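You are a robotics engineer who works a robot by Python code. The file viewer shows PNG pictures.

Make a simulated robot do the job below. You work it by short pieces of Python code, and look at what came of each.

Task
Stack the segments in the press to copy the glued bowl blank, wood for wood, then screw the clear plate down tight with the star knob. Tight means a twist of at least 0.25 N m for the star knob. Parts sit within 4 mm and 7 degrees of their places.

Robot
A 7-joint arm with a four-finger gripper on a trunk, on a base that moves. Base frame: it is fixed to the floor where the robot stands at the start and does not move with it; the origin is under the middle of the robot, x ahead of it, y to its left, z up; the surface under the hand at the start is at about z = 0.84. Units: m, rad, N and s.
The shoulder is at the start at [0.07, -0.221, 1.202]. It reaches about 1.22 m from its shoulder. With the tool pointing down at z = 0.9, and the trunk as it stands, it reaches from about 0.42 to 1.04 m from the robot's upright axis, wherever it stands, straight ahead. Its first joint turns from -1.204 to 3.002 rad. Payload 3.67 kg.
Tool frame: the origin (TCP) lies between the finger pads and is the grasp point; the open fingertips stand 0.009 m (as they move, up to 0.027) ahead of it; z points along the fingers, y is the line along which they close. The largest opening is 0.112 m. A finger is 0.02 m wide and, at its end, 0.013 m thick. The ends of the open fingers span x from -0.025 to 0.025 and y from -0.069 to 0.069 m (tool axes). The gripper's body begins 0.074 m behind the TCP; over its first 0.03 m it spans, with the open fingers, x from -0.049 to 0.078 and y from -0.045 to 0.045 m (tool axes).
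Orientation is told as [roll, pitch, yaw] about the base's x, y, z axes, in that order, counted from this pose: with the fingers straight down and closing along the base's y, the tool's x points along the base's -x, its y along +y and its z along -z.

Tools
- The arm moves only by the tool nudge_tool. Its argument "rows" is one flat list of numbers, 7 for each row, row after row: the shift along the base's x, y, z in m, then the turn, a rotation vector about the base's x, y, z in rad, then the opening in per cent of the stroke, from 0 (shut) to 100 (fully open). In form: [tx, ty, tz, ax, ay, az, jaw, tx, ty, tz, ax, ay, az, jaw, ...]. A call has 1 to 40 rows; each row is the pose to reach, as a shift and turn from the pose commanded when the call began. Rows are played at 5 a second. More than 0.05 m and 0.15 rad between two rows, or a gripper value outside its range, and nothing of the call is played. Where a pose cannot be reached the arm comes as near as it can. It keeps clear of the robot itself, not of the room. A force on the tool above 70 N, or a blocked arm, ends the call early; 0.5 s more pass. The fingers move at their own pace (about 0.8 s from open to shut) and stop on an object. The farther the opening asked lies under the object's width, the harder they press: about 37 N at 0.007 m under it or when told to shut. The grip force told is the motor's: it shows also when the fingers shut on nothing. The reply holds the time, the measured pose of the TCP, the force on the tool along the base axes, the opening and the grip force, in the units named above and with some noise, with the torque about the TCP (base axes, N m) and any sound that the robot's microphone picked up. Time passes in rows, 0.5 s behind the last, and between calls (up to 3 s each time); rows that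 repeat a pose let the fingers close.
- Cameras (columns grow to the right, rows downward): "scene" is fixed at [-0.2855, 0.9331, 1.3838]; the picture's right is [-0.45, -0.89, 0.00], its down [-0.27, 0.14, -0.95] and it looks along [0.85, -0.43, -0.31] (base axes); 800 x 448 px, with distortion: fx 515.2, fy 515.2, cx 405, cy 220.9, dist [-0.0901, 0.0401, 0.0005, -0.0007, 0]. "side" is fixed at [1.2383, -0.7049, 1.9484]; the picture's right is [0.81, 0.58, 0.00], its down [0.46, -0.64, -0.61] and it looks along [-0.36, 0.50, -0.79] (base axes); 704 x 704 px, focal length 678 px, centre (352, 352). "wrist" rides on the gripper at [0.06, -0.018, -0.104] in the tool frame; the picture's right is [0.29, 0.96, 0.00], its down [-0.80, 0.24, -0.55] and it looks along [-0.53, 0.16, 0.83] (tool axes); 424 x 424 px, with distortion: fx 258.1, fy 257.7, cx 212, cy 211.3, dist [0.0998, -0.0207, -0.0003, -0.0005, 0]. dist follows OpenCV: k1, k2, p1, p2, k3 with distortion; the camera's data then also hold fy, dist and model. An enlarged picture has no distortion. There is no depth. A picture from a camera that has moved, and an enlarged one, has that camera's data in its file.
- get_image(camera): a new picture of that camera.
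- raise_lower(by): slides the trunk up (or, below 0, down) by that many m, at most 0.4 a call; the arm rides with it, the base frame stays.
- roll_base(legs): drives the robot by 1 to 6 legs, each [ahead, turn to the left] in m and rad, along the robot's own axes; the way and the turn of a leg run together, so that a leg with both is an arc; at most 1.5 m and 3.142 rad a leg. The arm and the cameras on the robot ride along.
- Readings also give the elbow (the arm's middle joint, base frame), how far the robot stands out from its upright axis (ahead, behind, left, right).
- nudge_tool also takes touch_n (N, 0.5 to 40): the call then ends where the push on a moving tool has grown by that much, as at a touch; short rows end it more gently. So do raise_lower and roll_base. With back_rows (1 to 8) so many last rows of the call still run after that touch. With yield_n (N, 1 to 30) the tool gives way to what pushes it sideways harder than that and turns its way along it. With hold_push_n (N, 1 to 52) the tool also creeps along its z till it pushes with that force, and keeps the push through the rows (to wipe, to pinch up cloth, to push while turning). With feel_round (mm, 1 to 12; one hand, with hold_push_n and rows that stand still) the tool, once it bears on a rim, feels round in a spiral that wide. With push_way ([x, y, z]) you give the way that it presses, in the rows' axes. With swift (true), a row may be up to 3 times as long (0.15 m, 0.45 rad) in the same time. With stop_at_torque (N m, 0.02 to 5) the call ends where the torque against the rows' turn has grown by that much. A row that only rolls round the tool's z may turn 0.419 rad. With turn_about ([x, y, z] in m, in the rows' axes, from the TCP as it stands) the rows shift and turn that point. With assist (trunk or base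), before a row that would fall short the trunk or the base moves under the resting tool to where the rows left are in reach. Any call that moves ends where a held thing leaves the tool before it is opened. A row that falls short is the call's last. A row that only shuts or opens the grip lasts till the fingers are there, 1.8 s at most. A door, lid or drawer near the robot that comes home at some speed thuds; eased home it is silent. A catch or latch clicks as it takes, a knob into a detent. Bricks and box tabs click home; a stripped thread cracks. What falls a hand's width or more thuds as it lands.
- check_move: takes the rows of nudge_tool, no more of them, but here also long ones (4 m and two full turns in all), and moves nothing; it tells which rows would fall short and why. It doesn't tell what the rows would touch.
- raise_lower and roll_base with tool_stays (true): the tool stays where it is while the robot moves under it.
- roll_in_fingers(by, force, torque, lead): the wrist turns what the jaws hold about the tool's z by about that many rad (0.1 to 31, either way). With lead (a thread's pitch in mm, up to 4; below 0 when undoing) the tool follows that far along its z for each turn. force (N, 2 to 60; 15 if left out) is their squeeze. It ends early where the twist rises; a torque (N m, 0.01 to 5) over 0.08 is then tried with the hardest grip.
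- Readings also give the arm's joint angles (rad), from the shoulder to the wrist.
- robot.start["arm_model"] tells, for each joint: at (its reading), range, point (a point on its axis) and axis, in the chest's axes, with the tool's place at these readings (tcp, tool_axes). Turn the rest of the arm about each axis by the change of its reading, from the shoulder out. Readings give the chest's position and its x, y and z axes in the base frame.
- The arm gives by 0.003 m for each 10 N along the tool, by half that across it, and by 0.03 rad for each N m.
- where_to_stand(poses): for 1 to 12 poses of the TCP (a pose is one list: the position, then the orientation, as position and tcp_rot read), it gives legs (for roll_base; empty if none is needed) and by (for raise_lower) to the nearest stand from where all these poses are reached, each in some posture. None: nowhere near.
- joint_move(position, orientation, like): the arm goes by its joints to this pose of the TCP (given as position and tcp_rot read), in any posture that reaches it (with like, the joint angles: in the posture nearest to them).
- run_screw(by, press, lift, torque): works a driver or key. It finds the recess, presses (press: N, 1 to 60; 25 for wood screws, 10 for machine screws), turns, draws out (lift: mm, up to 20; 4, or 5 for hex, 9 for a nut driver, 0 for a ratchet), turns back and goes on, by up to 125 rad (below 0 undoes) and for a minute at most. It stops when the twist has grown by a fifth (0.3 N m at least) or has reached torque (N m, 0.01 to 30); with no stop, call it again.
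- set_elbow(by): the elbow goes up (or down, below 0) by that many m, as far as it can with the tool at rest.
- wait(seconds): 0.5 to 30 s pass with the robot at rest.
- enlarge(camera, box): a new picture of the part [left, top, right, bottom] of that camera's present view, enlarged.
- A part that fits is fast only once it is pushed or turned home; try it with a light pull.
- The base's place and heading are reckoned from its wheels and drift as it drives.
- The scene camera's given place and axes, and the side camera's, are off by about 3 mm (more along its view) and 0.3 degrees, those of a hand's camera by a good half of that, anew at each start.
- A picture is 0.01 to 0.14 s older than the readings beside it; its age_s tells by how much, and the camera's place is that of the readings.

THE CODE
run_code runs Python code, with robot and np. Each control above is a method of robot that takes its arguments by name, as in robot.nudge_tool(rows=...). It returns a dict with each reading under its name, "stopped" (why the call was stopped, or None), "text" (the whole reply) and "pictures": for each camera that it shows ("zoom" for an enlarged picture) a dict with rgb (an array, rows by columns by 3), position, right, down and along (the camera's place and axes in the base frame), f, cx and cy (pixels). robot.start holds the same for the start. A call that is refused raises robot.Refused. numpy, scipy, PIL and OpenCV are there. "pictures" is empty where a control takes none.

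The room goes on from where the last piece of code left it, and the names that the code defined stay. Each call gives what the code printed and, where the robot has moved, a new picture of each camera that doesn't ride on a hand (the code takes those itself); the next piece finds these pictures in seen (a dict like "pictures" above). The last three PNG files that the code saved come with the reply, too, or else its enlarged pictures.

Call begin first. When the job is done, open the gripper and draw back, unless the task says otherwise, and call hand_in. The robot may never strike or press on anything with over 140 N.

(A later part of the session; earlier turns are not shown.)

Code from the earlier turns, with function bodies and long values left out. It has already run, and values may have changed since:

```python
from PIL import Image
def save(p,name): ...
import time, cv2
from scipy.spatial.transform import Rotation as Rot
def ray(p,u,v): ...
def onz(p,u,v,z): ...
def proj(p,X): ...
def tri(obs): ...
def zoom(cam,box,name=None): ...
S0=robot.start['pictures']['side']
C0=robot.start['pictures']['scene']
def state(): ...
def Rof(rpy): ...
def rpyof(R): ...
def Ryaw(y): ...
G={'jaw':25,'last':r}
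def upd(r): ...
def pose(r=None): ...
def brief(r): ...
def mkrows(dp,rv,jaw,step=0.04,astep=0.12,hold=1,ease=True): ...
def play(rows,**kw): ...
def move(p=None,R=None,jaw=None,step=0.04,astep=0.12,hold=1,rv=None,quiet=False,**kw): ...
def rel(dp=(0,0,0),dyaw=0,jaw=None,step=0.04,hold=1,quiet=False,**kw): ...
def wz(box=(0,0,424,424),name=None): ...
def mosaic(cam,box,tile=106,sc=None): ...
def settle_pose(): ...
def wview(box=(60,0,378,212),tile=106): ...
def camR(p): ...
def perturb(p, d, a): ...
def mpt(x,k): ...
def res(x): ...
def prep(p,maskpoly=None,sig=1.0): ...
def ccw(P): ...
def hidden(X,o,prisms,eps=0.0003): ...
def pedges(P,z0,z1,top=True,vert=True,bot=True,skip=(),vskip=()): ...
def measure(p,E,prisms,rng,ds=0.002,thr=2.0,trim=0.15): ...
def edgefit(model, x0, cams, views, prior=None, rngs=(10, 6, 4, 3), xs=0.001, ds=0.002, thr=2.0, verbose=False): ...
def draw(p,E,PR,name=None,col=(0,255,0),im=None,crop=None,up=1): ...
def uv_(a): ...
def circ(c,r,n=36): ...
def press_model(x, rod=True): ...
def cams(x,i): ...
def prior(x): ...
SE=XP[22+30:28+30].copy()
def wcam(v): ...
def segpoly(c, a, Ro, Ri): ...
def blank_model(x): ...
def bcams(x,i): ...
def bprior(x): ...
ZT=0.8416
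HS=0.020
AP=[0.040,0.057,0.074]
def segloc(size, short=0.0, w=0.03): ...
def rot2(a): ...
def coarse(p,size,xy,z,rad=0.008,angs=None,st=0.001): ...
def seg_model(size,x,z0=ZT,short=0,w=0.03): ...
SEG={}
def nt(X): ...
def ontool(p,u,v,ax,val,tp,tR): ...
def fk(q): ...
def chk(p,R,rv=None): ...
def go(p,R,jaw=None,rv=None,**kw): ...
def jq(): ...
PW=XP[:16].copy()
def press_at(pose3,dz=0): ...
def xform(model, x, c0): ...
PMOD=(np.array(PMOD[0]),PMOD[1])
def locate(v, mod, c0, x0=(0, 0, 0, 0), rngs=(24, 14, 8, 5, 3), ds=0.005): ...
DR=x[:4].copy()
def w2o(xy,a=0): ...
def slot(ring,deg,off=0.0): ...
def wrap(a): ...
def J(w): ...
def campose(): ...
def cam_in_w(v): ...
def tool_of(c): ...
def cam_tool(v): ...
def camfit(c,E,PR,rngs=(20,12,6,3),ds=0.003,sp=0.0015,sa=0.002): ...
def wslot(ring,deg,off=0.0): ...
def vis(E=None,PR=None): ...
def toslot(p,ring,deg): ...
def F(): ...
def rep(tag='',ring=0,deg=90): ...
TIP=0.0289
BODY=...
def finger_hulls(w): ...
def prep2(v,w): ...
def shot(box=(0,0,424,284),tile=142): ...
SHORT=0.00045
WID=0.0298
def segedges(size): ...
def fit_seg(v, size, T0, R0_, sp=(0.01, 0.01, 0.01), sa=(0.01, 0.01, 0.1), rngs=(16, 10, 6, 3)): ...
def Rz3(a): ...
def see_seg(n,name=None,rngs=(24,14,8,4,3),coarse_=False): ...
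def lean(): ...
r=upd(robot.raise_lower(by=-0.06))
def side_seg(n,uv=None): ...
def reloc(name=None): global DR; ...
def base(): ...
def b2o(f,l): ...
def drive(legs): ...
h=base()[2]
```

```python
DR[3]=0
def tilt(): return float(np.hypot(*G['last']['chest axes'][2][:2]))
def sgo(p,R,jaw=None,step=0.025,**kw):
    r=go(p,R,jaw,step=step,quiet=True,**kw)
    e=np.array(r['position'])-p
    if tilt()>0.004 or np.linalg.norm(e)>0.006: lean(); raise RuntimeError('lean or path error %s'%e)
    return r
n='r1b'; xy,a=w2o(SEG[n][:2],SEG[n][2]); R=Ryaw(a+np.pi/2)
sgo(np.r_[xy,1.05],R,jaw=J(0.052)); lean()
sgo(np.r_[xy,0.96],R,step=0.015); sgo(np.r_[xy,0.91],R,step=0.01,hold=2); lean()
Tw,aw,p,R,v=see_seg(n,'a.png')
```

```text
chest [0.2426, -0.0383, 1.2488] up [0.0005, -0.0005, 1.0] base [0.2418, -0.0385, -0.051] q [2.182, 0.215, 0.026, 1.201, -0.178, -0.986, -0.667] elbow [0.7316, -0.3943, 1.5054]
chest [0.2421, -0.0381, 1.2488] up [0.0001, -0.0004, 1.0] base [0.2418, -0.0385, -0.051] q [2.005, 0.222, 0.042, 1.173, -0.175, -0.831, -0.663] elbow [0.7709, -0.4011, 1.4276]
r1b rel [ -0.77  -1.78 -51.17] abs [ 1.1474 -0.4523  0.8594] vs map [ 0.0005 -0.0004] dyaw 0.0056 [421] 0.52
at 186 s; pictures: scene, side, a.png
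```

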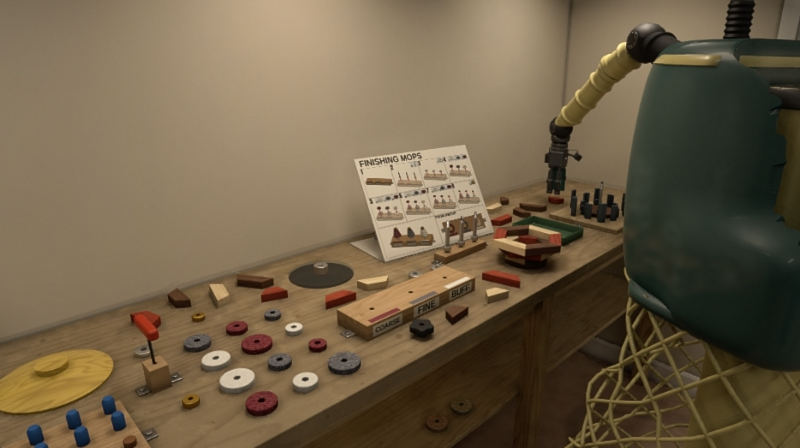

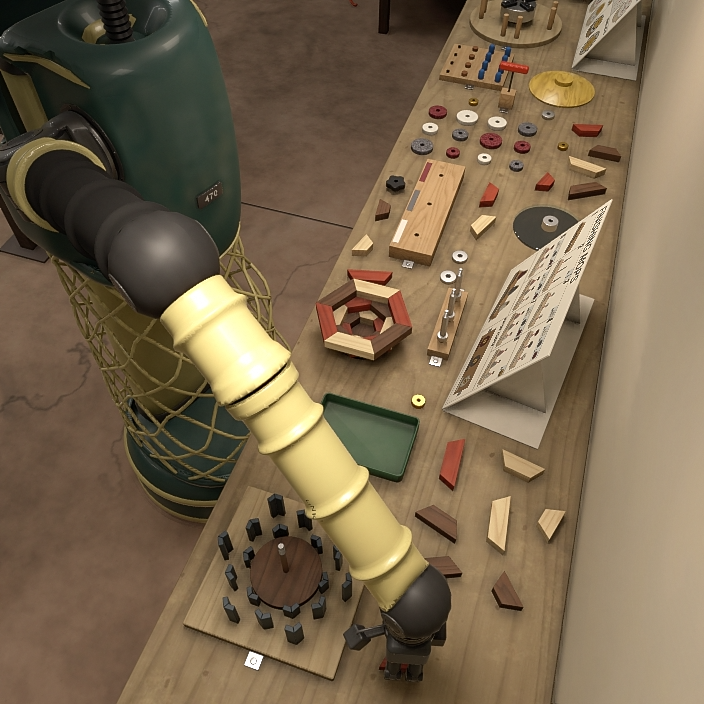

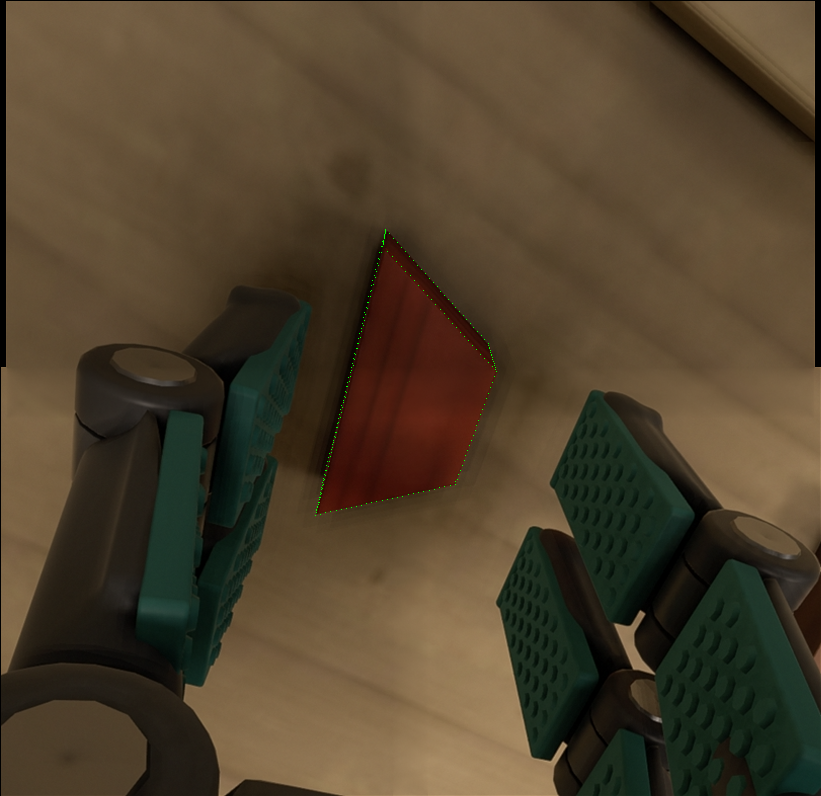

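```python
yt=R[:,1].copy(); yt[2]=0
rel(np.r_[Tw[:2],-0.015]+0.024*yt,step=0.008,quiet=True,hold=2)
see_seg(n)
r=rel((0,0,-0.014),step=0.001,touch_n=2.5); 
for i in range(4):
    r=upd(robot.wait(seconds=0.6)); print(F(),r['position']); Tw,aw,p,R,v=see_seg(n,'a.png')
    if F()[2]>1.5: break
    rel((0,0,-0.0006),quiet=True)
rel((0,0,0.012),step=0.005,quiet=True); rel(-0.024*yt,step=0.008,quiet=True,hold=2)
Tw,aw,p,R,v=see_seg(n)
```

```text
r1b rel [ 12.04 -19.85 -37.08] abs [ 1.1464 -0.4518  0.8581] vs map [-0.0004  0.0002] dyaw 0.0023 [218] 0.26
t 191.1 pos [1.1348, -0.4316, 0.886] rot [0.0, -0.001, 0.554] F [0.5, -0.3, 2.2] T [-0.07, -0.01, 0.01] w 0.0514 gf 0.3 stop stopped in row 13: the force on the tool changed by as much as was asked; the commanded pose now lies on the row's line, as far along as the tool got {}
[-0.21 -0.41  1.28] [1.1348, -0.4316, 0.886]
r1b rel [ 12.27 -19.46 -27.72] abs [ 1.1467 -0.4528  0.858 ] vs map [-0.0001 -0.0009] dyaw 0.0064 [207] 0.29
[-0.64  0.25  2.9 ] [1.135, -0.4316, 0.8859]
r1b rel [ 12.2  -19.41 -27.61] abs [ 1.1467 -0.4527  0.8581] vs map [-0.0002 -0.0008] dyaw 0.0045 [208] 0.3
r1b rel [  0.15   1.48 -37.77] abs [ 1.1468 -0.4511  0.86  ] vs map [-0.      0.0008] dyaw 0.0017 [436] 0.56
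at 196 s; pictures: scene, side, a.png
```

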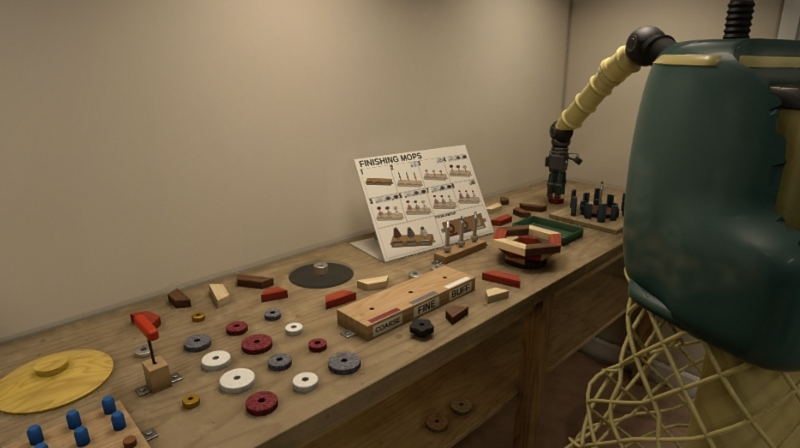

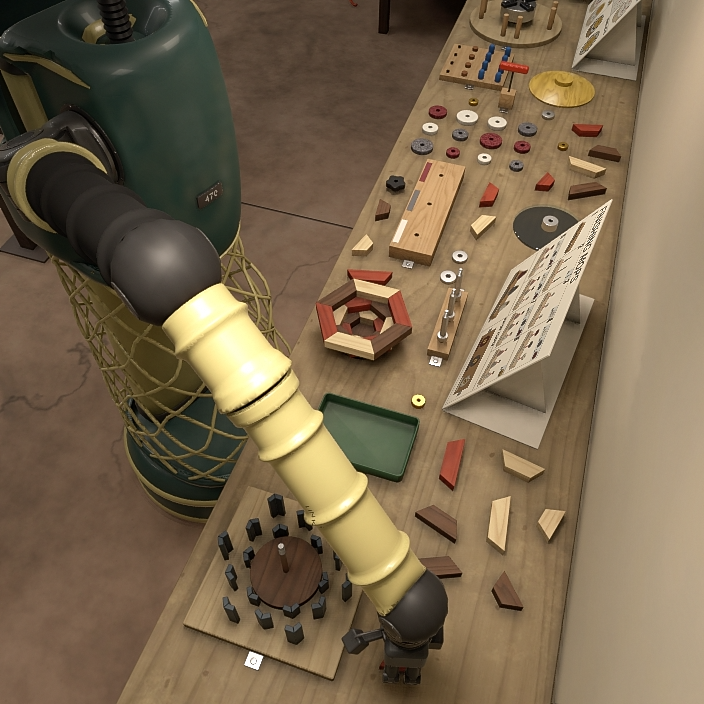

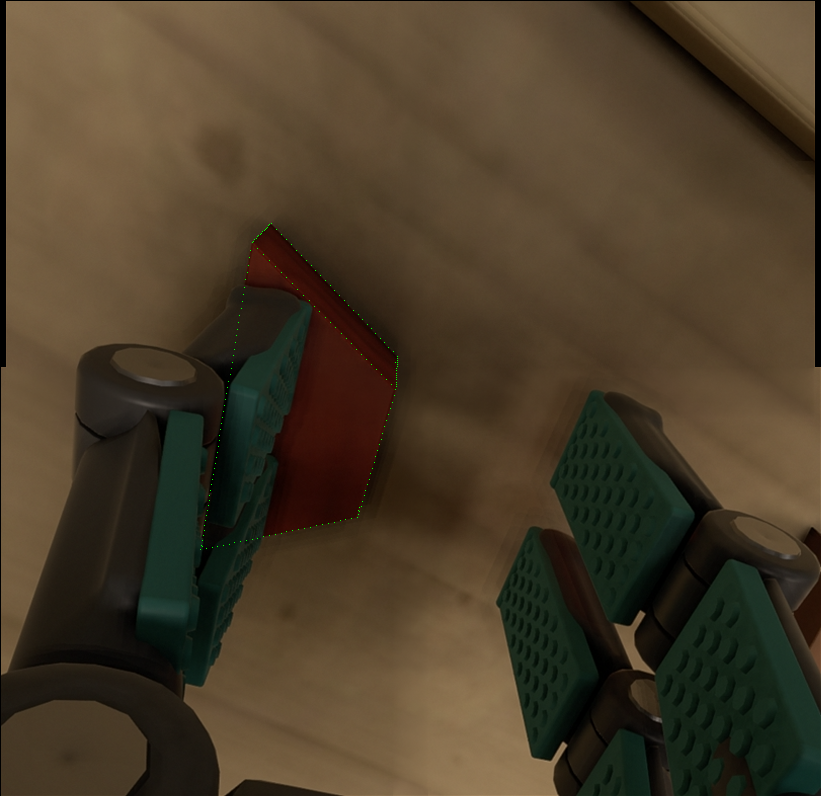

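```python
ZT=0.840
def align_pick(n,f,depth,tol=0.0007,first=None):
    for it in range(5):
        Tw,aw,p,R,v=first if (first is not None and it==0) else see_seg(n)
        d=Tw+[0,0,TIP-depth]; Rt=Ryaw(aw-f*np.pi/2); rv=Rot.from_matrix(Rt@R.T).as_rotvec()
        Rr=pose()[1]; rv[:2]=0.5*(rv[:2]+Rot.from_matrix(Rt@Rr.T).as_rotvec()[:2])
        assert np.linalg.norm(d[:2])<0.012 and abs(rv[2])<0.12 and -0.05<d[2]<0.005,(d,rv)
        if np.linalg.norm(d[:2])<0.0012 and abs(d[2])<tol and np.linalg.norm(rv)<0.012: break
        if it>0: rv*=0.7; d=d*0.8
        if np.linalg.norm(d[:2])>0.004 and d[2]<-0.005:
            play(mkrows(np.r_[d[:2],0],rv,G['jaw'],0.005,hold=1)); d=np.r_[0,0,d[2]]; rv=0*rv
        r=play(mkrows(d,rv,G['jaw'],0.005,hold=3))
        if r['stopped'] or np.linalg.norm(F())>3: brief(r); raise RuntimeError('contact on approach')
def inhand(size,f,depth,v=None,name=None,T0=None,Rs0=None,rngs=(14,8,4,3)):
    v=shot((71,0,355,284)) if v is None else v
    if Rs0 is None: Rs0=np.array([[0,f,0],[f,0,0],[0,0,-1.]]); T0=np.array([0,0,TIP-depth])
    T,Rs,info=fit_seg(v,size,T0,Rs0,sp=(0.003,0.001,0.002),sa=(0.005,0.005,0.005),rngs=rngs)
    N=np.array([[0,f,0],[f,0,0],[0,0,-1.]])
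    print('in hand',(T*1000).round(2),'depth',round((TIP-T[2])*1000,2),'rot',Rot.from_matrix(Rs@N.T).as_rotvec(),info['n'],round(info['rms'],2),'w',G['last']['gripper_width'],G['last']['grip_force'])
    if name: draw(info['cam'],*info['mod'],name)
    return T,Rs
align_pick(n,-1,0.0055,first=(Tw,aw,p,R,v))
r=rel((0,0,0),jaw=J(0.024),hold=3)
T,Rs=inhand(0,-1,0.0055)
r=rel((0,0,0.015),step=0.005,hold=2)
T,Rs=inhand(0,-1,0.0055,name='a.png')
u,v_=proj(C0,pose()[0])[0]; zoom('scene',[int(u)-35,int(v_)-20,int(u)+35,int(v_)+25],'b.png');
```

```text
r1b rel [ -0.22   0.04 -23.42] abs [ 1.1473 -0.4519  0.8577] vs map [0.0004 0.0001] dyaw 0.0046 [449] 0.55
t 199.3 pos [1.1465, -0.4525, 0.8828] rot [-0.001, 0.002, 0.553] F [-0.34, 0.3, 1.11] T [0.02, -0.02, 0.03] w 0.0303 gf 29.8 stop None {}
in hand [-0.21 -0.28 24.02] depth 4.88 rot [-0.0071  0.009  -0.0055] [197] 0.32 w 0.0303 29.8
t 200.8 pos [1.1468, -0.4529, 0.8973] rot [-0.003, 0.002, 0.553] F [-0.17, -0.16, -0.06] T [-0.01, 0.0, 0.01] w 0.0303 gf 29.0 stop None {}
in hand [-0.42 -0.09 24.39] depth 4.51 rot [-0.003   0.0117 -0.0037] [195] 0.29 w 0.0303 29.0
at 201 s; pictures: scene, side, a.png, b.png
```

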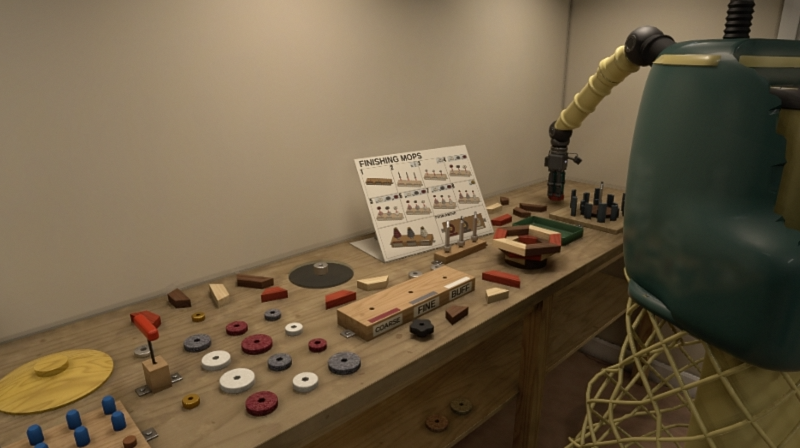

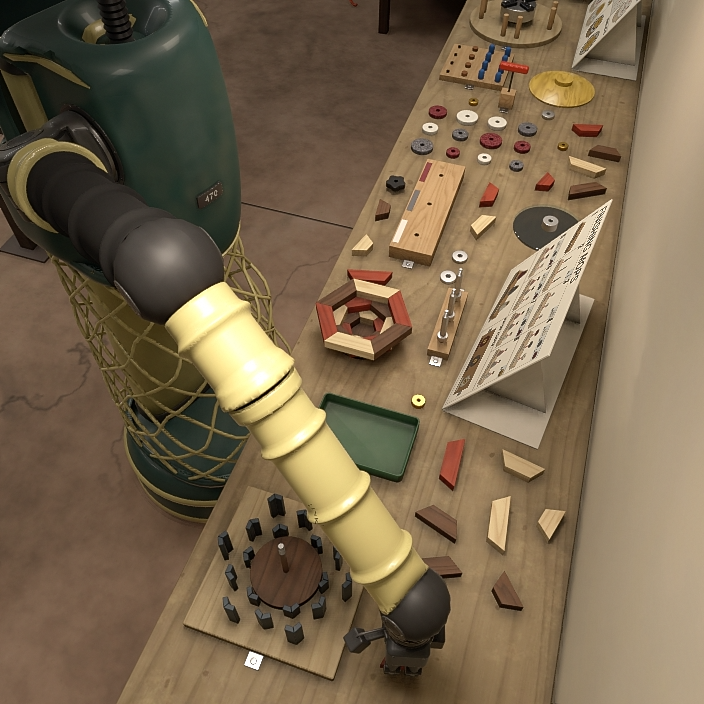

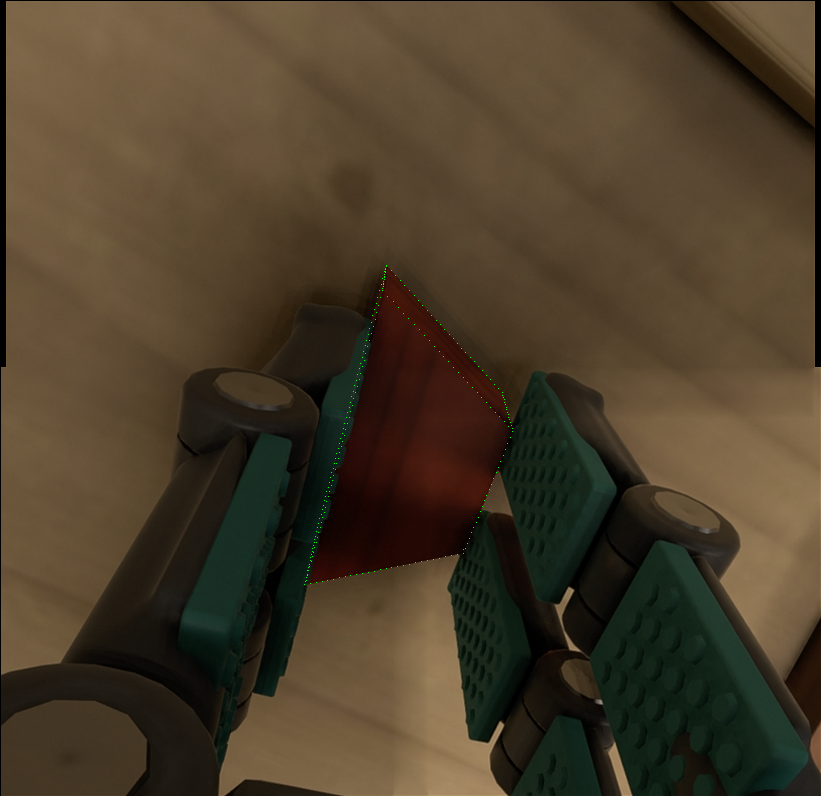

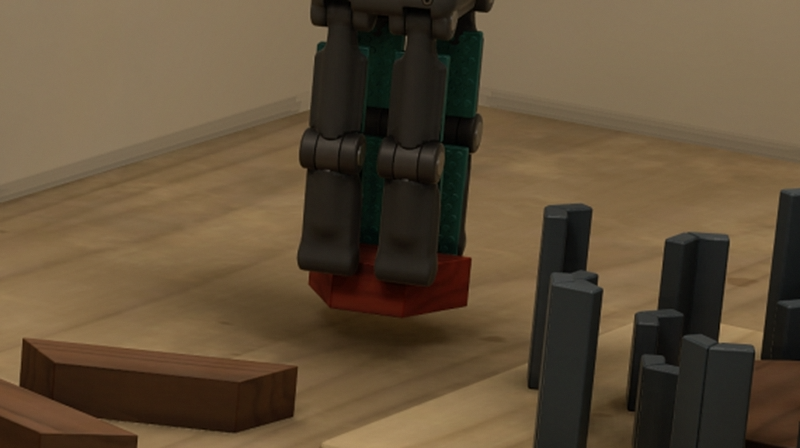

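```python
ZD=0.8700
PLACED={}
def world_model(skip=None):
    E=list(PMOD[0]);PR=list(PMOD[1])
    for k,(ring,x) in PLACED.items():
        if k==skip: continue
        e,pr=seg_model(ring,x,ZD+ring*HS,SHORT,WID); E+=e[0::3]; PR+=pr
    return np.array(E),PR
def mask_held(v,size,T,Rs):
    q=dict(v); P=segloc(size,-0.001,0.032); X=np.array([[*p_,z] for p_ in P for z in(0.001,-HS-0.001)])@Rs.T+T
    ok=v['_ok'].copy(); cv2.fillConvexPoly(ok,cv2.convexHull(np.round(proj(cam_tool(v),X)).astype(np.int32)),0); q['_ok']=cv2.erode(ok,np.ones((3,3),np.uint8)); return q
H={}
def inhand(size,f,depth,v=None,name=None,T0=None,Rs0=None,rngs=(12,6,3),quiet=False):
    v=dict(shot((71,0,355,284)) if v is None else v)
    prep(v,BODY); ct=cam_tool(v); m=np.ones_like(v['_ok'])
    for i,h in enumerate(finger_hulls(G['last']['gripper_width'])):
        if i in(0,3): continue
        cv2.fillConvexPoly(m,cv2.convexHull(np.round(proj(ct,h)).astype(np.int32)),0)
    v['_ok']&=cv2.erode(m,np.ones((5,5),np.uint8))
    N=np.array([[0,f,0],[f,0,0],[0,0,-1.]])
    if Rs0 is None: Rs0=N; T0=np.array([0,0,TIP-depth])
    T,Rs,info=fit_seg(v,size,T0,Rs0,sp=(0.003,0.001,0.002),sa=(0.004,0.004,0.004),rngs=rngs)
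    if not quiet: print('in hand',(T*1000).round(2),'depth',round((TIP-T[2])*1000,2),'rot',Rot.from_matrix(Rs@N.T).as_rotvec(),info['n'],round(info['rms'],2),'w',G['last']['gripper_width'],G['last']['grip_force'])
    if name: draw(info['cam'],*info['mod'],name)
    H.update(size=size,f=f,T=T,Rs=Rs,info=info)
    return T,Rs
def look(ring,deg,tag='',name=None,rngs=(20,12,6,3),rehand=False):
    global DR
    v=shot()
    if rehand: inhand(H['size'],H['f'],0,v=v,T0=H['T'],Rs0=H['Rs'],rngs=(8,4,3))
    E,PR=world_model(); c,info=camfit(cam_in_w(mask_held(v,ring,H['T'],H['Rs'])),E,PR,rngs=rngs,sp=0.003,sa=0.003)
    p,R=tool_of(c); T=p+R@H['T']; Rs=R@H['Rs']; xy,a=wslot(ring,deg)
    B=T-Rs[:,2]*HS   # middle of the bottom face
    e=np.r_[rot2(-a)@(B[:2]-xy),B[2]-(ZD+ring*HS)]; er=Rot.from_matrix(Rs@Rz3(a).T).as_rotvec()
    Fs=np.r_[rot2(-a)@F()[:2],F()[2]]
    print(f"{tag} out,side,up {(e*1000).round(2)} rot {er.round(3)} F {Fs.round(1)} n {info['n'][0]} rms {info['rms']:.2f}")
    if name:
        im=draw(c,E,PR); Es,P=segedges(ring); Es=Es@Rs.T+T
        draw(c,Es,[(P@Rs[:2,:2].T+T[:2],T[2]-HS,T[2])],im=im,col=(255,255,0)); Image.fromarray(im).resize((im.shape[1]*3//4,im.shape[0]*3//4),Image.LANCZOS).save(name)
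    assert info['rms']<0.85 and info['n'][0]>120,'bad fit'
    H.update(e=e,er=er,a=a,p=p,B=B,Fs=Fs,v=v,c=c); return e,er
def corr(de,drot=None,step=0.002,hold=3,**kw):
    # shift of the held piece in slot axes, turning about the piece
    a=H['a']+DR[2]; d=np.r_[rot2(a)@np.array(de[:2]),de[2]]; rv=np.zeros(3) if drot is None else np.array(drot)
    d=d-np.cross(rv,H['B']-H['p'])
    return play(mkrows(d,rv,G['jaw'],step,hold=hold,ease=False),**kw)
def servo(ring,deg,tgt,tol=(0.0004,0.0004,0.0008),n=8,rtol=0.008):
    e,er=H['e'],H['er']
    for it in range(n):
        d=np.array(tgt)-e
        if (np.abs(d)<tol).all() and np.abs(er).max()<rtol: return True
        g=1.0 if np.abs(d).max()>0.002 else 0.7
        r=corr(d*g,-er*(np.abs(er)>0.004)*0.7,step=0.004)
        e,er=look(ring,deg,' servo',rngs=(12,6,3))
        if r['stopped'] or np.linalg.norm(F())>3: return False
    return False
upd(robot.wait(seconds=5)); T,Rs=inhand(0,-1,0.005)
rel((0,0,0.14),step=0.025,quiet=True)
def over_slot(ring,deg,f,out=0.003,z=1.04,hover=0.010):
    xy,a=slot(ring,deg,out); R=Ryaw(a-f*np.pi/2); off=R@H['T']; xy=xy-off[:2]
    y0=rpyof(pose()[1])[2]; y1=wrap(a-f*np.pi/2); h=base()[2]
    dy=wrap(y1-h)-wrap(y0-h)
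    rv=Rot.from_matrix(R@(Rz3(dy)@pose()[1]).T).as_rotvec()+[0,0,dy]
    sgo(np.r_[xy,z],R,rv=np.r_[0,0,dy],astep=0.11); sgo(np.r_[xy,z],R,hold=1)
    zt=ZD+(ring+1)*HS+hover+HS+H['T'][2]
    sgo(np.r_[xy,zt+0.03],R,step=0.015); sgo(np.r_[xy,zt],R,step=0.008,hold=3)
over_slot(0,210,-1); lean()
look(0,210,'hover',name='a.png',rehand=True);
```

```text
in hand [-0.41 -0.08 24.41] depth 4.49 rot [-0.003   0.0103 -0.0042] [243] 0.34 w 0.0303 29.1
chest [0.2428, -0.0383, 1.2495] up [0.0002, -0.0005, 1.0] base [0.2418, -0.0385, -0.051] q [2.349, 0.136, -0.274, 1.904, 0.232, -0.454, 0.204] elbow [0.6847, -0.3621, 1.5852]
in hand [-0.18 -0.14 24.17] depth 4.73 rot [-0.003   0.0075 -0.0063] [243] 0.38 w 0.0303 29.4
hover out,side,up [ 2.03 -1.16 30.74] rot [0.009 0.006 0.006] F [ 0.2  0.3 -0.2] n 634 rms 0.65
at 216 s; pictures: scene, side, a.png
```

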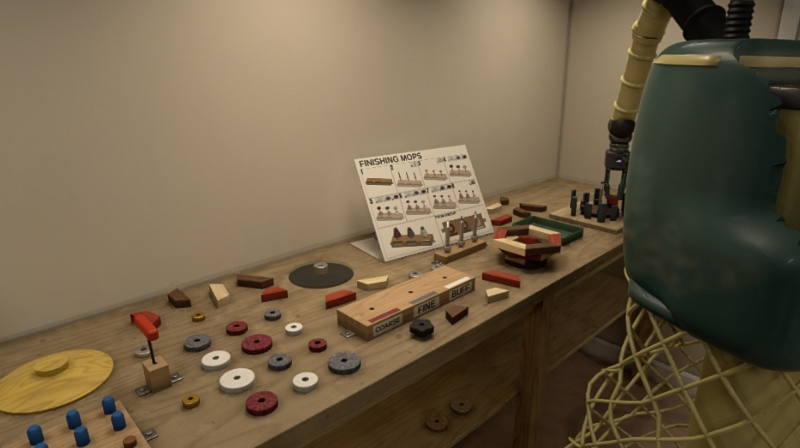

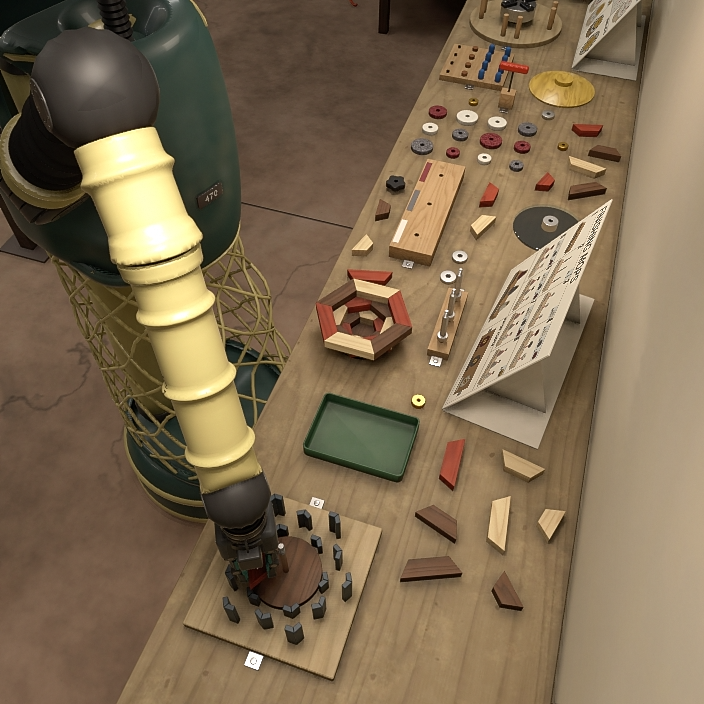

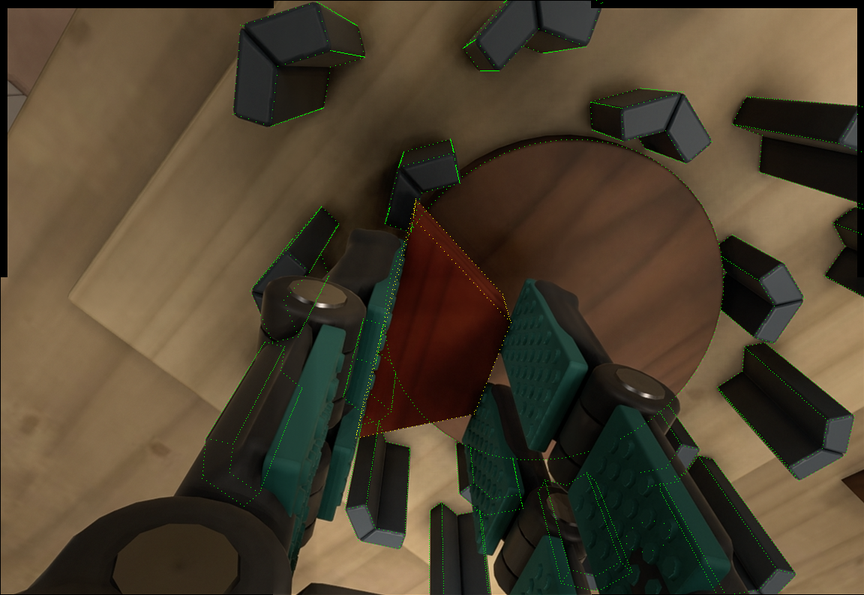

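```python
ok=servo(0,210,(-0.001,0,0.023),tol=(0.0007,0.0006,0.001)); print(ok)
depth=TIP-H['T'][2]
r=corr((0,0,depth+0.0025-H['e'][2]),step=0.002,touch_n=3); print(r['stopped'])
look(0,210,'down')
for i in range(8):
    corr((0.0005,0,0)); look(0,210,'out',rngs=(8,4,3))
    if H['Fs'][0]<-3: break
look(0,210,'',name='a.png',rehand=True);
```

```text
servo out,side,up [-1.59  0.47 23.01] rot [ 0.007 -0.002  0.008] F [ 0.3  0.1 -0.2] n 620 rms 0.64
True
None
down out,side,up [-1.08 -0.4   7.53] rot [ 0.005 -0.002  0.007] F [ 0.1 -0.1 -0.2] n 559 rms 0.65
out out,side,up [-1.14 -0.29  7.62] rot [ 0.005 -0.002  0.008] F [-0.   0.5 -0.1] n 553 rms 0.64
out out,side,up [-1.09 -0.26  7.6 ] rot [ 0.006 -0.001  0.008] F [ 0.2 -0.  -0. ] n 548 rms 0.64
out out,side,up [-0.    0.36  7.15] rot [ 0.005 -0.001  0.007] F [ 0.2  0.  -0.3] n 536 rms 0.65
out out,side,up [-0.02  0.33  7.15] rot [ 0.005 -0.001  0.007] F [-0.3  0.1 -0.3] n 535 rms 0.65
out out,side,up [0.76 0.49 7.64] rot [0.011 0.001 0.008] F [-1.1 -1.8 -0.7] n 526 rms 0.66
out out,side,up [0.72 0.48 7.67] rot [0.01  0.    0.007] F [-1.7 -1.6 -0.8] n 526 rms 0.66
out out,side,up [0.77 0.52 7.68] rot [0.011 0.    0.008] F [-1.5 -2.2 -0.8] n 523 rms 0.66
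out out,side,up [0.78 0.51 7.68] rot [ 0.012 -0.001  0.008] F [-3.5 -2.2  0.3] n 519 rms 0.66
in hand [-0.21  0.11 24.64] depth 4.26 rot [ 0.0008 -0.0026 -0.0054] [237] 0.43 w 0.0303 29.2
 out,side,up [0.48 0.66 7.18] rot [-0.001 -0.007  0.006] F [-3.5 -2.2  0.3] n 527 rms 0.67
at 227 s; pictures: scene, side, a.png
```

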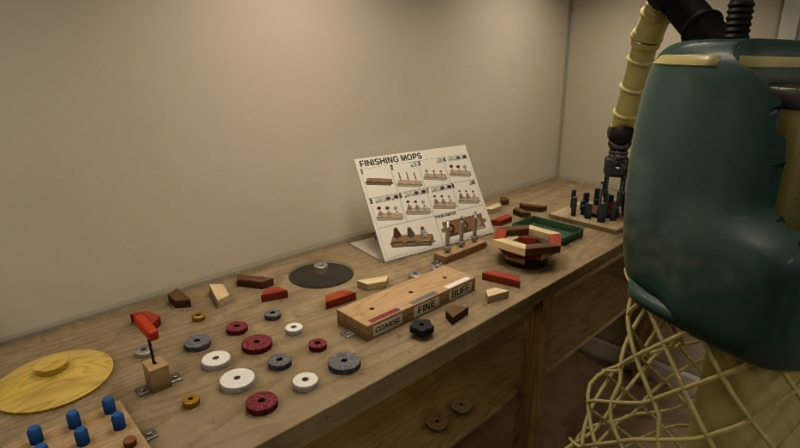

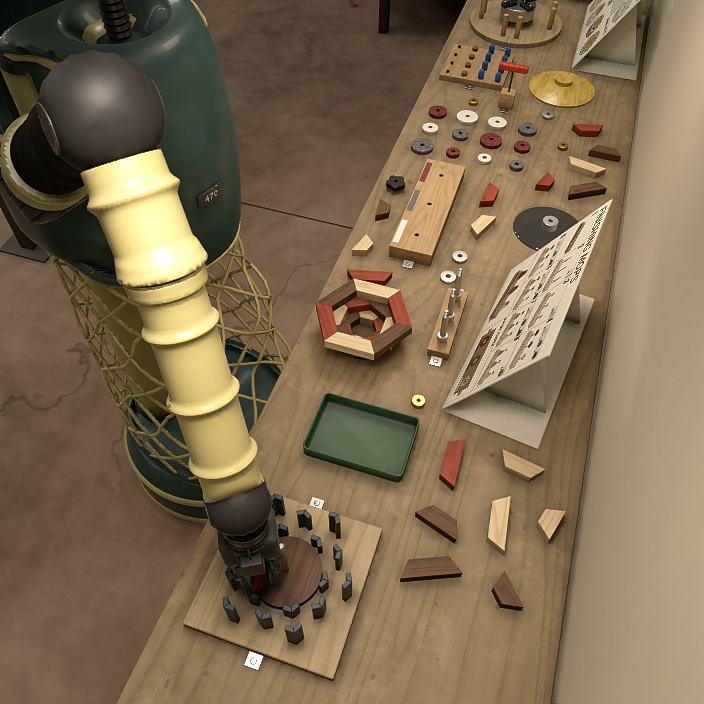

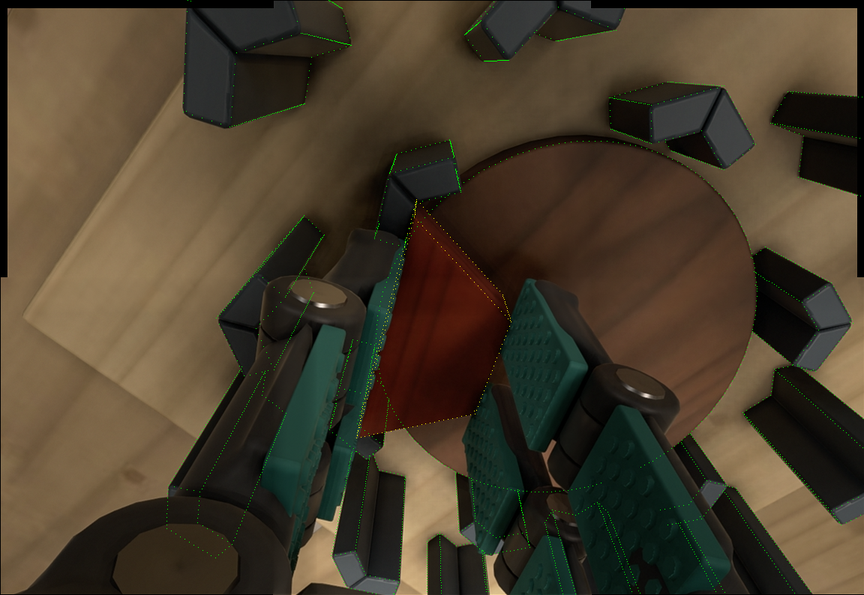

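```python
corr((-0.0012,-0.0004,-0.0018)); look(0,210,'ease',rngs=(8,4,3))
def release(w=0.039):
    r=rel((0,0,0),jaw=J(w),hold=3,quiet=True); print('open',r['gripper_width'],F(),[l for l in r['text'].split('\n') if 'ound' in l or 'hear' in l])
def fit_placed(v,c,ring,deg,x0=None,rngs=(10,6,3)):
    xy,a=wslot(ring,deg,0.0004); x0=np.r_[xy,a] if x0 is None else x0
    _,PRw=world_model(skip=(ring,deg)); Es,P=segedges(ring)
    def model(x):
        R=Rz3(x[2])@Rot.from_rotvec([x[4],x[5],0]).as_matrix(); T=np.r_[x[:2],ZD+(ring+1)*HS+x[3]]
        return Es[0::3]@R.T+T,PRw+[(P@R[:2,:2].T+T[:2],T[2]-HS-0.001,T[2]-0.001)]
    x,info=edgefit(model,np.r_[x0,0,0,0],lambda x,i:c,[c],lambda x:np.r_[x[3]/0.0003,x[4:]/0.005],rngs=rngs,ds=0.001,thr=1.5)
    xy,a=wslot(ring,deg); e=rot2(-a)@(x[:2]-xy)
    print(f"  placed r{ring+1}@{deg}: out,side {(e*1000).round(2)} yaw {np.degrees(wrap(x[2]-a)):.2f} dz {x[3]*1000:.2f} tilt {x[4:].round(3)} n {info['n'][0]} rms {info['rms']:.2f}")
    return x,info
def overview(ring,name='a.png',which=None,dz=0.0):
    global DR
    yw=rpyof(pose()[1])[2]; R=Ryaw(yw)
    sgo(np.r_[w2o(PW[:2])[0],1.02+0.02*ring+dz]+R@np.array([0.012,0,0]),R,jaw=100,hold=3)
    v=shot((53,0,371,265),106)
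    E,PR=world_model(); c,info=camfit(cam_in_w(v),*( (PMOD[0],PR)),rngs=(20,12,6,3),sp=0.003,sa=0.003)
    for k in (which if which is not None else [k for k in PLACED if k[0]==ring]):
        x,inf=fit_placed(v,c,*k,x0=PLACED[k][1]); PLACED[k]=(k[0],x[:3])
    im=draw(c,*world_model()); u,v_=proj(c,np.r_[PW[:2],ZD+HS*(ring+1)])[0]
    im=im[:int(v_+330+30*ring),max(0,int(u-380-40*ring)):int(u+380+40*ring)]; Image.fromarray(im).save(name)
    H['ov']=(v,c)
release()
v=shot(); c,info=camfit(cam_in_w(v),*world_model(),rngs=(10,6,3)); x,_=fit_placed(v,c,0,210); PLACED[(0,210)]=(0,x[:3])
def leave(ring,out=0.002):
    rel(np.r_[out*uv_(H['a']),0.008],step=0.004,quiet=True,hold=0); p=pose()[0]; rel((0,0,1.025+0.01*ring-p[2]),step=0.02,quiet=True)
leave(0); overview(0)
```

```text
ease out,side,up [0.58 0.75 5.87] rot [-0.001 -0.005  0.007] F [-1.4 -2.   1. ] n 517 rms 0.66
open 0.0385 [ 0.09  0.53 -0.1 ] []
  placed r1@210: out,side [ 0.92 -0.62] yaw 0.26 dz 1.86 tilt [0.013 0.005] n 155 rms 0.64
  placed r1@210: out,side [ 0.05 -0.13] yaw 0.31 dz 0.48 tilt [ 0.007 -0.001] n 158 rms 0.32
at 234 s; pictures: scene, side, a.png
```

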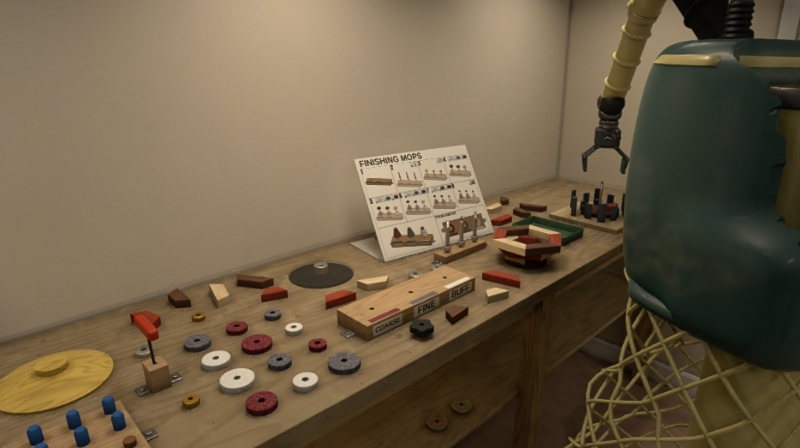

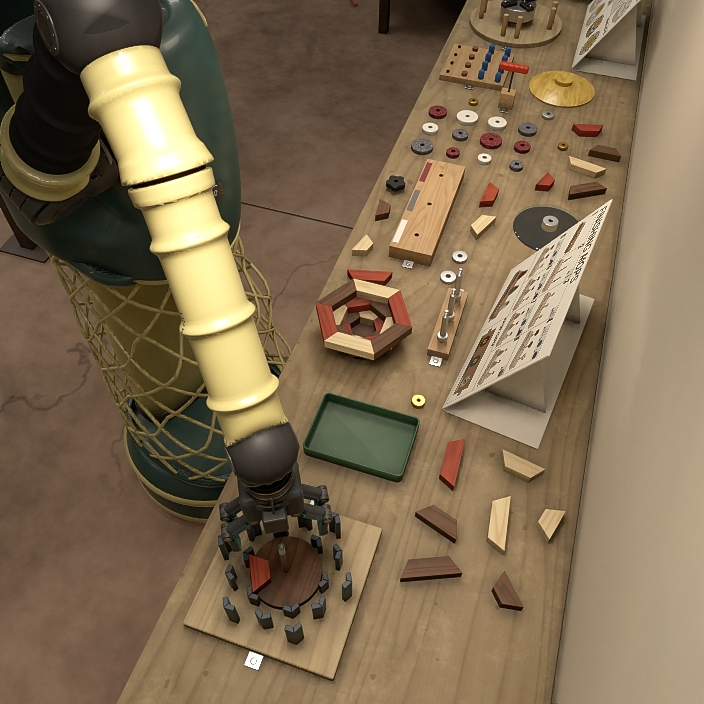

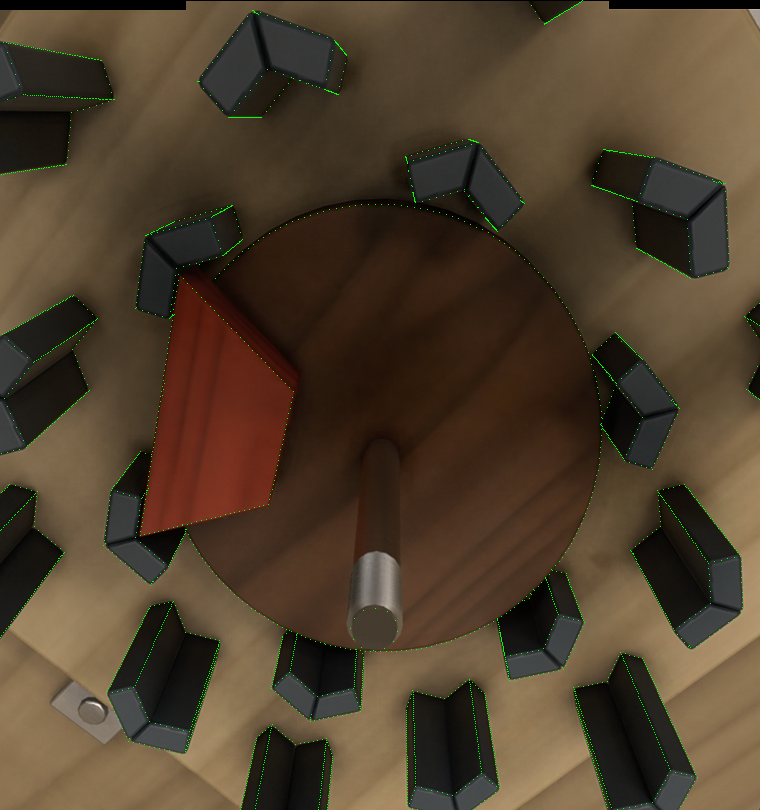

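```python
CL=0.0007
def post_polys(ring):
    x=PW.copy(); x[3+ring]=(AP[ring]+0.015+CL)/np.cos(np.pi/6); return [P for P,_,_ in press_model(x)[1][12*ring:12*ring+12]]
def sep(A,B):
    best=-1
    for P,Q in((ccw(A),B),(ccw(B),A)):
        E=np.roll(P,-1,0)-P; N=np.stack([E[:,1],-E[:,0]],1); N/=np.linalg.norm(N,axis=1)[:,None]
        best=max(best,((Q@N.T).min(0)-(N*P).sum(1)).max())
    return best
def obstacles(ring,deg):
    xy,a=wslot(ring,deg); O=[P for P in post_polys(ring) if np.linalg.norm(P.mean(0)-xy)<0.08]
    for d in(-60,60):
        k=(ring,(deg+d)%360)
        if k in PLACED: x=PLACED[k][1]; O.append(segloc(ring,0.0003,0.03)@rot2(x[2]).T+x[:2])
    return O
def clearance(ring,deg,o,s,O=None,yaw=0):
    xy,a=wslot(ring,deg); P=segloc(ring,0.0003,0.03)@rot2(a+yaw).T+xy+rot2(a)@[o,s]
    return min(sep(P,Q) for Q in (O or obstacles(ring,deg)))
def entry(ring,deg,omin=-0.0012):
    O=obstacles(ring,deg); best=max((clearance(ring,deg,o,s,O)+0.01*o-0.01*abs(s),o,s) for o in np.arange(omin,0.0007,0.0001) for s in np.arange(-0.002,0.00201,0.0001))
    print('entry',np.round(np.array(best)*1000,2)); return best[1],best[2],best[0]
def turn_to(xy,z,R):
    h=base()[2]; dy=wrap(rpyof(R)[2]-h)-wrap(rpyof(pose()[1])[2]-h)
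    p0=pose()[0]; p1=np.r_[xy,z]; k=int(np.ceil(max(abs(dy)/3.0,np.linalg.norm(p1-p0)/0.7,0.01)))
    for i in range(k): sgo(p0+(p1-p0)*(i+1)/k,None,rv=np.r_[0,0,dy/k],astep=0.11)
    sgo(p1,R,hold=1)
def elbow_up():
    r=G['last']; sh=np.r_[b2o(0.07,-0.221),r['chest position'][2]]; p,R=pose(); w=p-0.2215*R[:,2]; u=(w-sh)/np.linalg.norm(w-sh)
    d=np.array(r['elbow'])-sh; d-=u*(d@u); up=np.array([0,0,1.])-u*u[2]; up/=np.linalg.norm(up)
    sw=np.arctan2(d@np.cross(u,up),d@up)
    if abs(sw)>0.6:
        upd(robot.set_elbow(by=float(np.linalg.norm(d)*up[2]*(np.cos(0.2)-np.cos(sw))))); print('elbow raised from swivel',round(sw,2))
def pick(n,f,depth=0.0055,leanx=0.0,w=0.050,z=1.04,name=None,yoff=0.0,coarse_=False):
    size=int(n[1])-1; xy,a=w2o(SEG[n][:2],SEG[n][2]); L=Rot.from_rotvec(np.r_[uv_(a+np.pi/2),0]*leanx).as_matrix(); R=L@Ryaw(a-f*np.pi/2)
    top=np.r_[xy+yoff*uv_(a),ZT+HS-0.001]; up=-R[:,2]
    G['jaw']=J(w); turn_to((top+up*0.18)[:2],z,R); elbow_up()
    sgo(top+up*0.10,R,step=0.02); sgo(top+up*0.05,R,step=0.01,hold=2)
    for it in range(6):
        Tw,aw,p,Rc,v=see_seg(n,coarse_=(it==0 and coarse_),rngs=(24,14,8,4,3) if it==0 else (14,8,4,3))
        if it==0 or True: SEG[n]=np.r_[rot2(-DR[2])@((p+Tw)[:2]-PW[:2]-DR[:2])+PW[:2],aw-DR[2]]
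        assert G['fitn']>100 and G['fitrms']<0.8,'poor fit'
        Rt=L@Ryaw(aw-f*np.pi/2); d=Tw+up*(TIP-depth)+np.r_[yoff*uv_(aw),0]
        rv=Rot.from_matrix(Rt@Rc.T).as_rotvec(); rv[:2]=0.5*(rv[:2]+Rot.from_matrix(Rt@pose()[1].T).as_rotvec()[:2])
        assert np.linalg.norm(d[:2])<0.016 and abs(rv[2])<0.12 and -0.05<d[2]<0.005,(d,rv)
        if np.linalg.norm(d[:2])<0.0013 and abs(d[2])<0.0007 and np.linalg.norm(rv)<0.012: break
        if it>0: rv*=0.7; d=d*0.8
        if np.linalg.norm(d[:2])>0.003 and d[2]<-0.005:
            play(mkrows(np.r_[d[:2],0],rv,G['jaw'],0.005,hold=1)); d=np.r_[0,0,d[2]]; rv=0*rv
        r=play(mkrows(d,rv,G['jaw'],0.005,hold=3))
        if r['stopped'] or np.linalg.norm(F())>3: brief(r); raise RuntimeError('contact on approach')
    r=rel((0,0,0),jaw=J(0.0235),hold=3,quiet=True)
    assert 0.027<r['gripper_width']<0.033,r['gripper_width']
    rel(up*0.015,step=0.005,hold=1,quiet=True)
    inhand(size,f,depth,name=name)
    assert H['info']['rms']<0.7 and TIP-H['T'][2]>0.003
    p=pose()[0]; r=rel(up*(z-p[2]),step=0.025,quiet=True); assert not r['stopped']
_fs=fit_seg
def fit_seg(*a,**k):
    o=_fs(*a,**k); G['fitn']=o[2]['n'][0]; G['fitrms']=o[2]['rms']; return o
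def over_slot(ring,deg,out=0.002,z=1.04,hover=0.008):
    f=H['f']; xy,a=slot(ring,deg,out); R=Ryaw(a-f*np.pi/2); xy=xy-(R@H['T'])[:2]
    turn_to(xy,z,R); elbow_up()
    zt=ZD+(ring+1)*HS+hover+HS+H['T'][2]
    sgo(np.r_[xy,zt+0.03],R,step=0.015); sgo(np.r_[xy,zt],R,step=0.008,hold=3)
    look(ring,deg,'hover',rehand=True,rngs=(30,20,12,6,3))
def insert(ring,deg,rim=HS):
    o,s,c=entry(ring,deg); t=max(0.00025,min(0.0006,c*0.5))
    servo(ring,deg,(o,s,rim+0.002),tol=(t,t,0.001))
    r=corr((0,0,rim-0.005-H['e'][2]),step=0.001,touch_n=2.5); look(ring,deg,'enter'+(' STOP' if r['stopped'] else ''),rngs=(12,6,3))
    return H['e'][2]<rim-0.002
def seat(ring,deg,o=0.0005,s=0.0,up=None):
    up=TIP-H['T'][2]+0.0012 if up is None else up
    r=corr((0.5*(o-H['e'][0]),0.5*(s-H['e'][1]),up+0.0005-H['e'][2]),step=0.002,touch_n=5); look(ring,deg,'down'+(' STOP' if r['stopped'] else ''),rngs=(12,6,3))
    for it in range(6):
        d=np.array([o,s,up])-H['e']
        if abs(d[0])<0.0003 and abs(d[1])<0.0005 and abs(d[2])<0.0009: break
        if np.linalg.norm(H['Fs'][:2])>2 or H['Fs'][2]>2: break
        corr(d*0.8); look(ring,deg,' seat',rngs=(8,4,3))
    return H['e'][2]<up+0.003
def finish(ring,deg,name='a.png',w=0.039):
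    release(w); xy,a=wslot(ring,deg,0.0003); PLACED[(ring,deg)]=(ring,np.r_[xy,a]); leave(ring); overview(ring,name)
pick('w1b',1); over_slot(0,150)
ok=insert(0,150); print(ok)
if ok: print(seat(0,150))
look(0,150,name='a.png');
```

```text
w1b rel [ -0.55  -0.51 -49.34] abs [ 1.2289 -0.2723  0.8592] vs map [-0.0007 -0.0001] dyaw 0.002 [398] 0.52
w1b rel [  0.37  -0.05 -23.22] abs [ 1.2298 -0.272   0.8589] vs map [0.0009 0.0002] dyaw 0.0039 [400] 0.57
in hand [ 0.35 -0.02 24.01] depth 4.89 rot [-0.0031 -0.0012 -0.0003] [263] 0.41 w 0.0301 36.4
in hand [ 0.16  0.02 24.16] depth 4.74 rot [0.0033 0.0122 0.0018] [264] 0.49 w 0.0301 35.7
hover out,side,up [ 1.44 -2.35 26.82] rot [-0.013 -0.005  0.001] F [-0.1 -0.3  0.2] n 569 rms 0.64
entry [ 0.67 -0.3  -0.5 ]
 servo out,side,up [-0.54 -0.26 22.3 ] rot [-0.001 -0.002  0.001] F [-0.3  0.1 -0.4] n 593 rms 0.65
enter out,side,up [-0.66 -0.48 14.73] rot [-0.002 -0.002  0.001] F [ 0.1  0.1 -0.2] n 573 rms 0.66
True
down out,side,up [-0.14 -0.47  6.17] rot [-0.002 -0.002  0.001] F [ 0.1 -0.1 -0.4] n 541 rms 0.69
 seat out,side,up [0.34 0.14 6.46] rot [-0.002 -0.003  0.001] F [-0.3 -0.2 -0.1] n 532 rms 0.67
True
 out,side,up [0.35 0.14 6.45] rot [-0.001 -0.003  0.001] F [-0.3 -0.2 -0.1] n 533 rms 0.68
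at 264 s; pictures: scene, side, a.png
```

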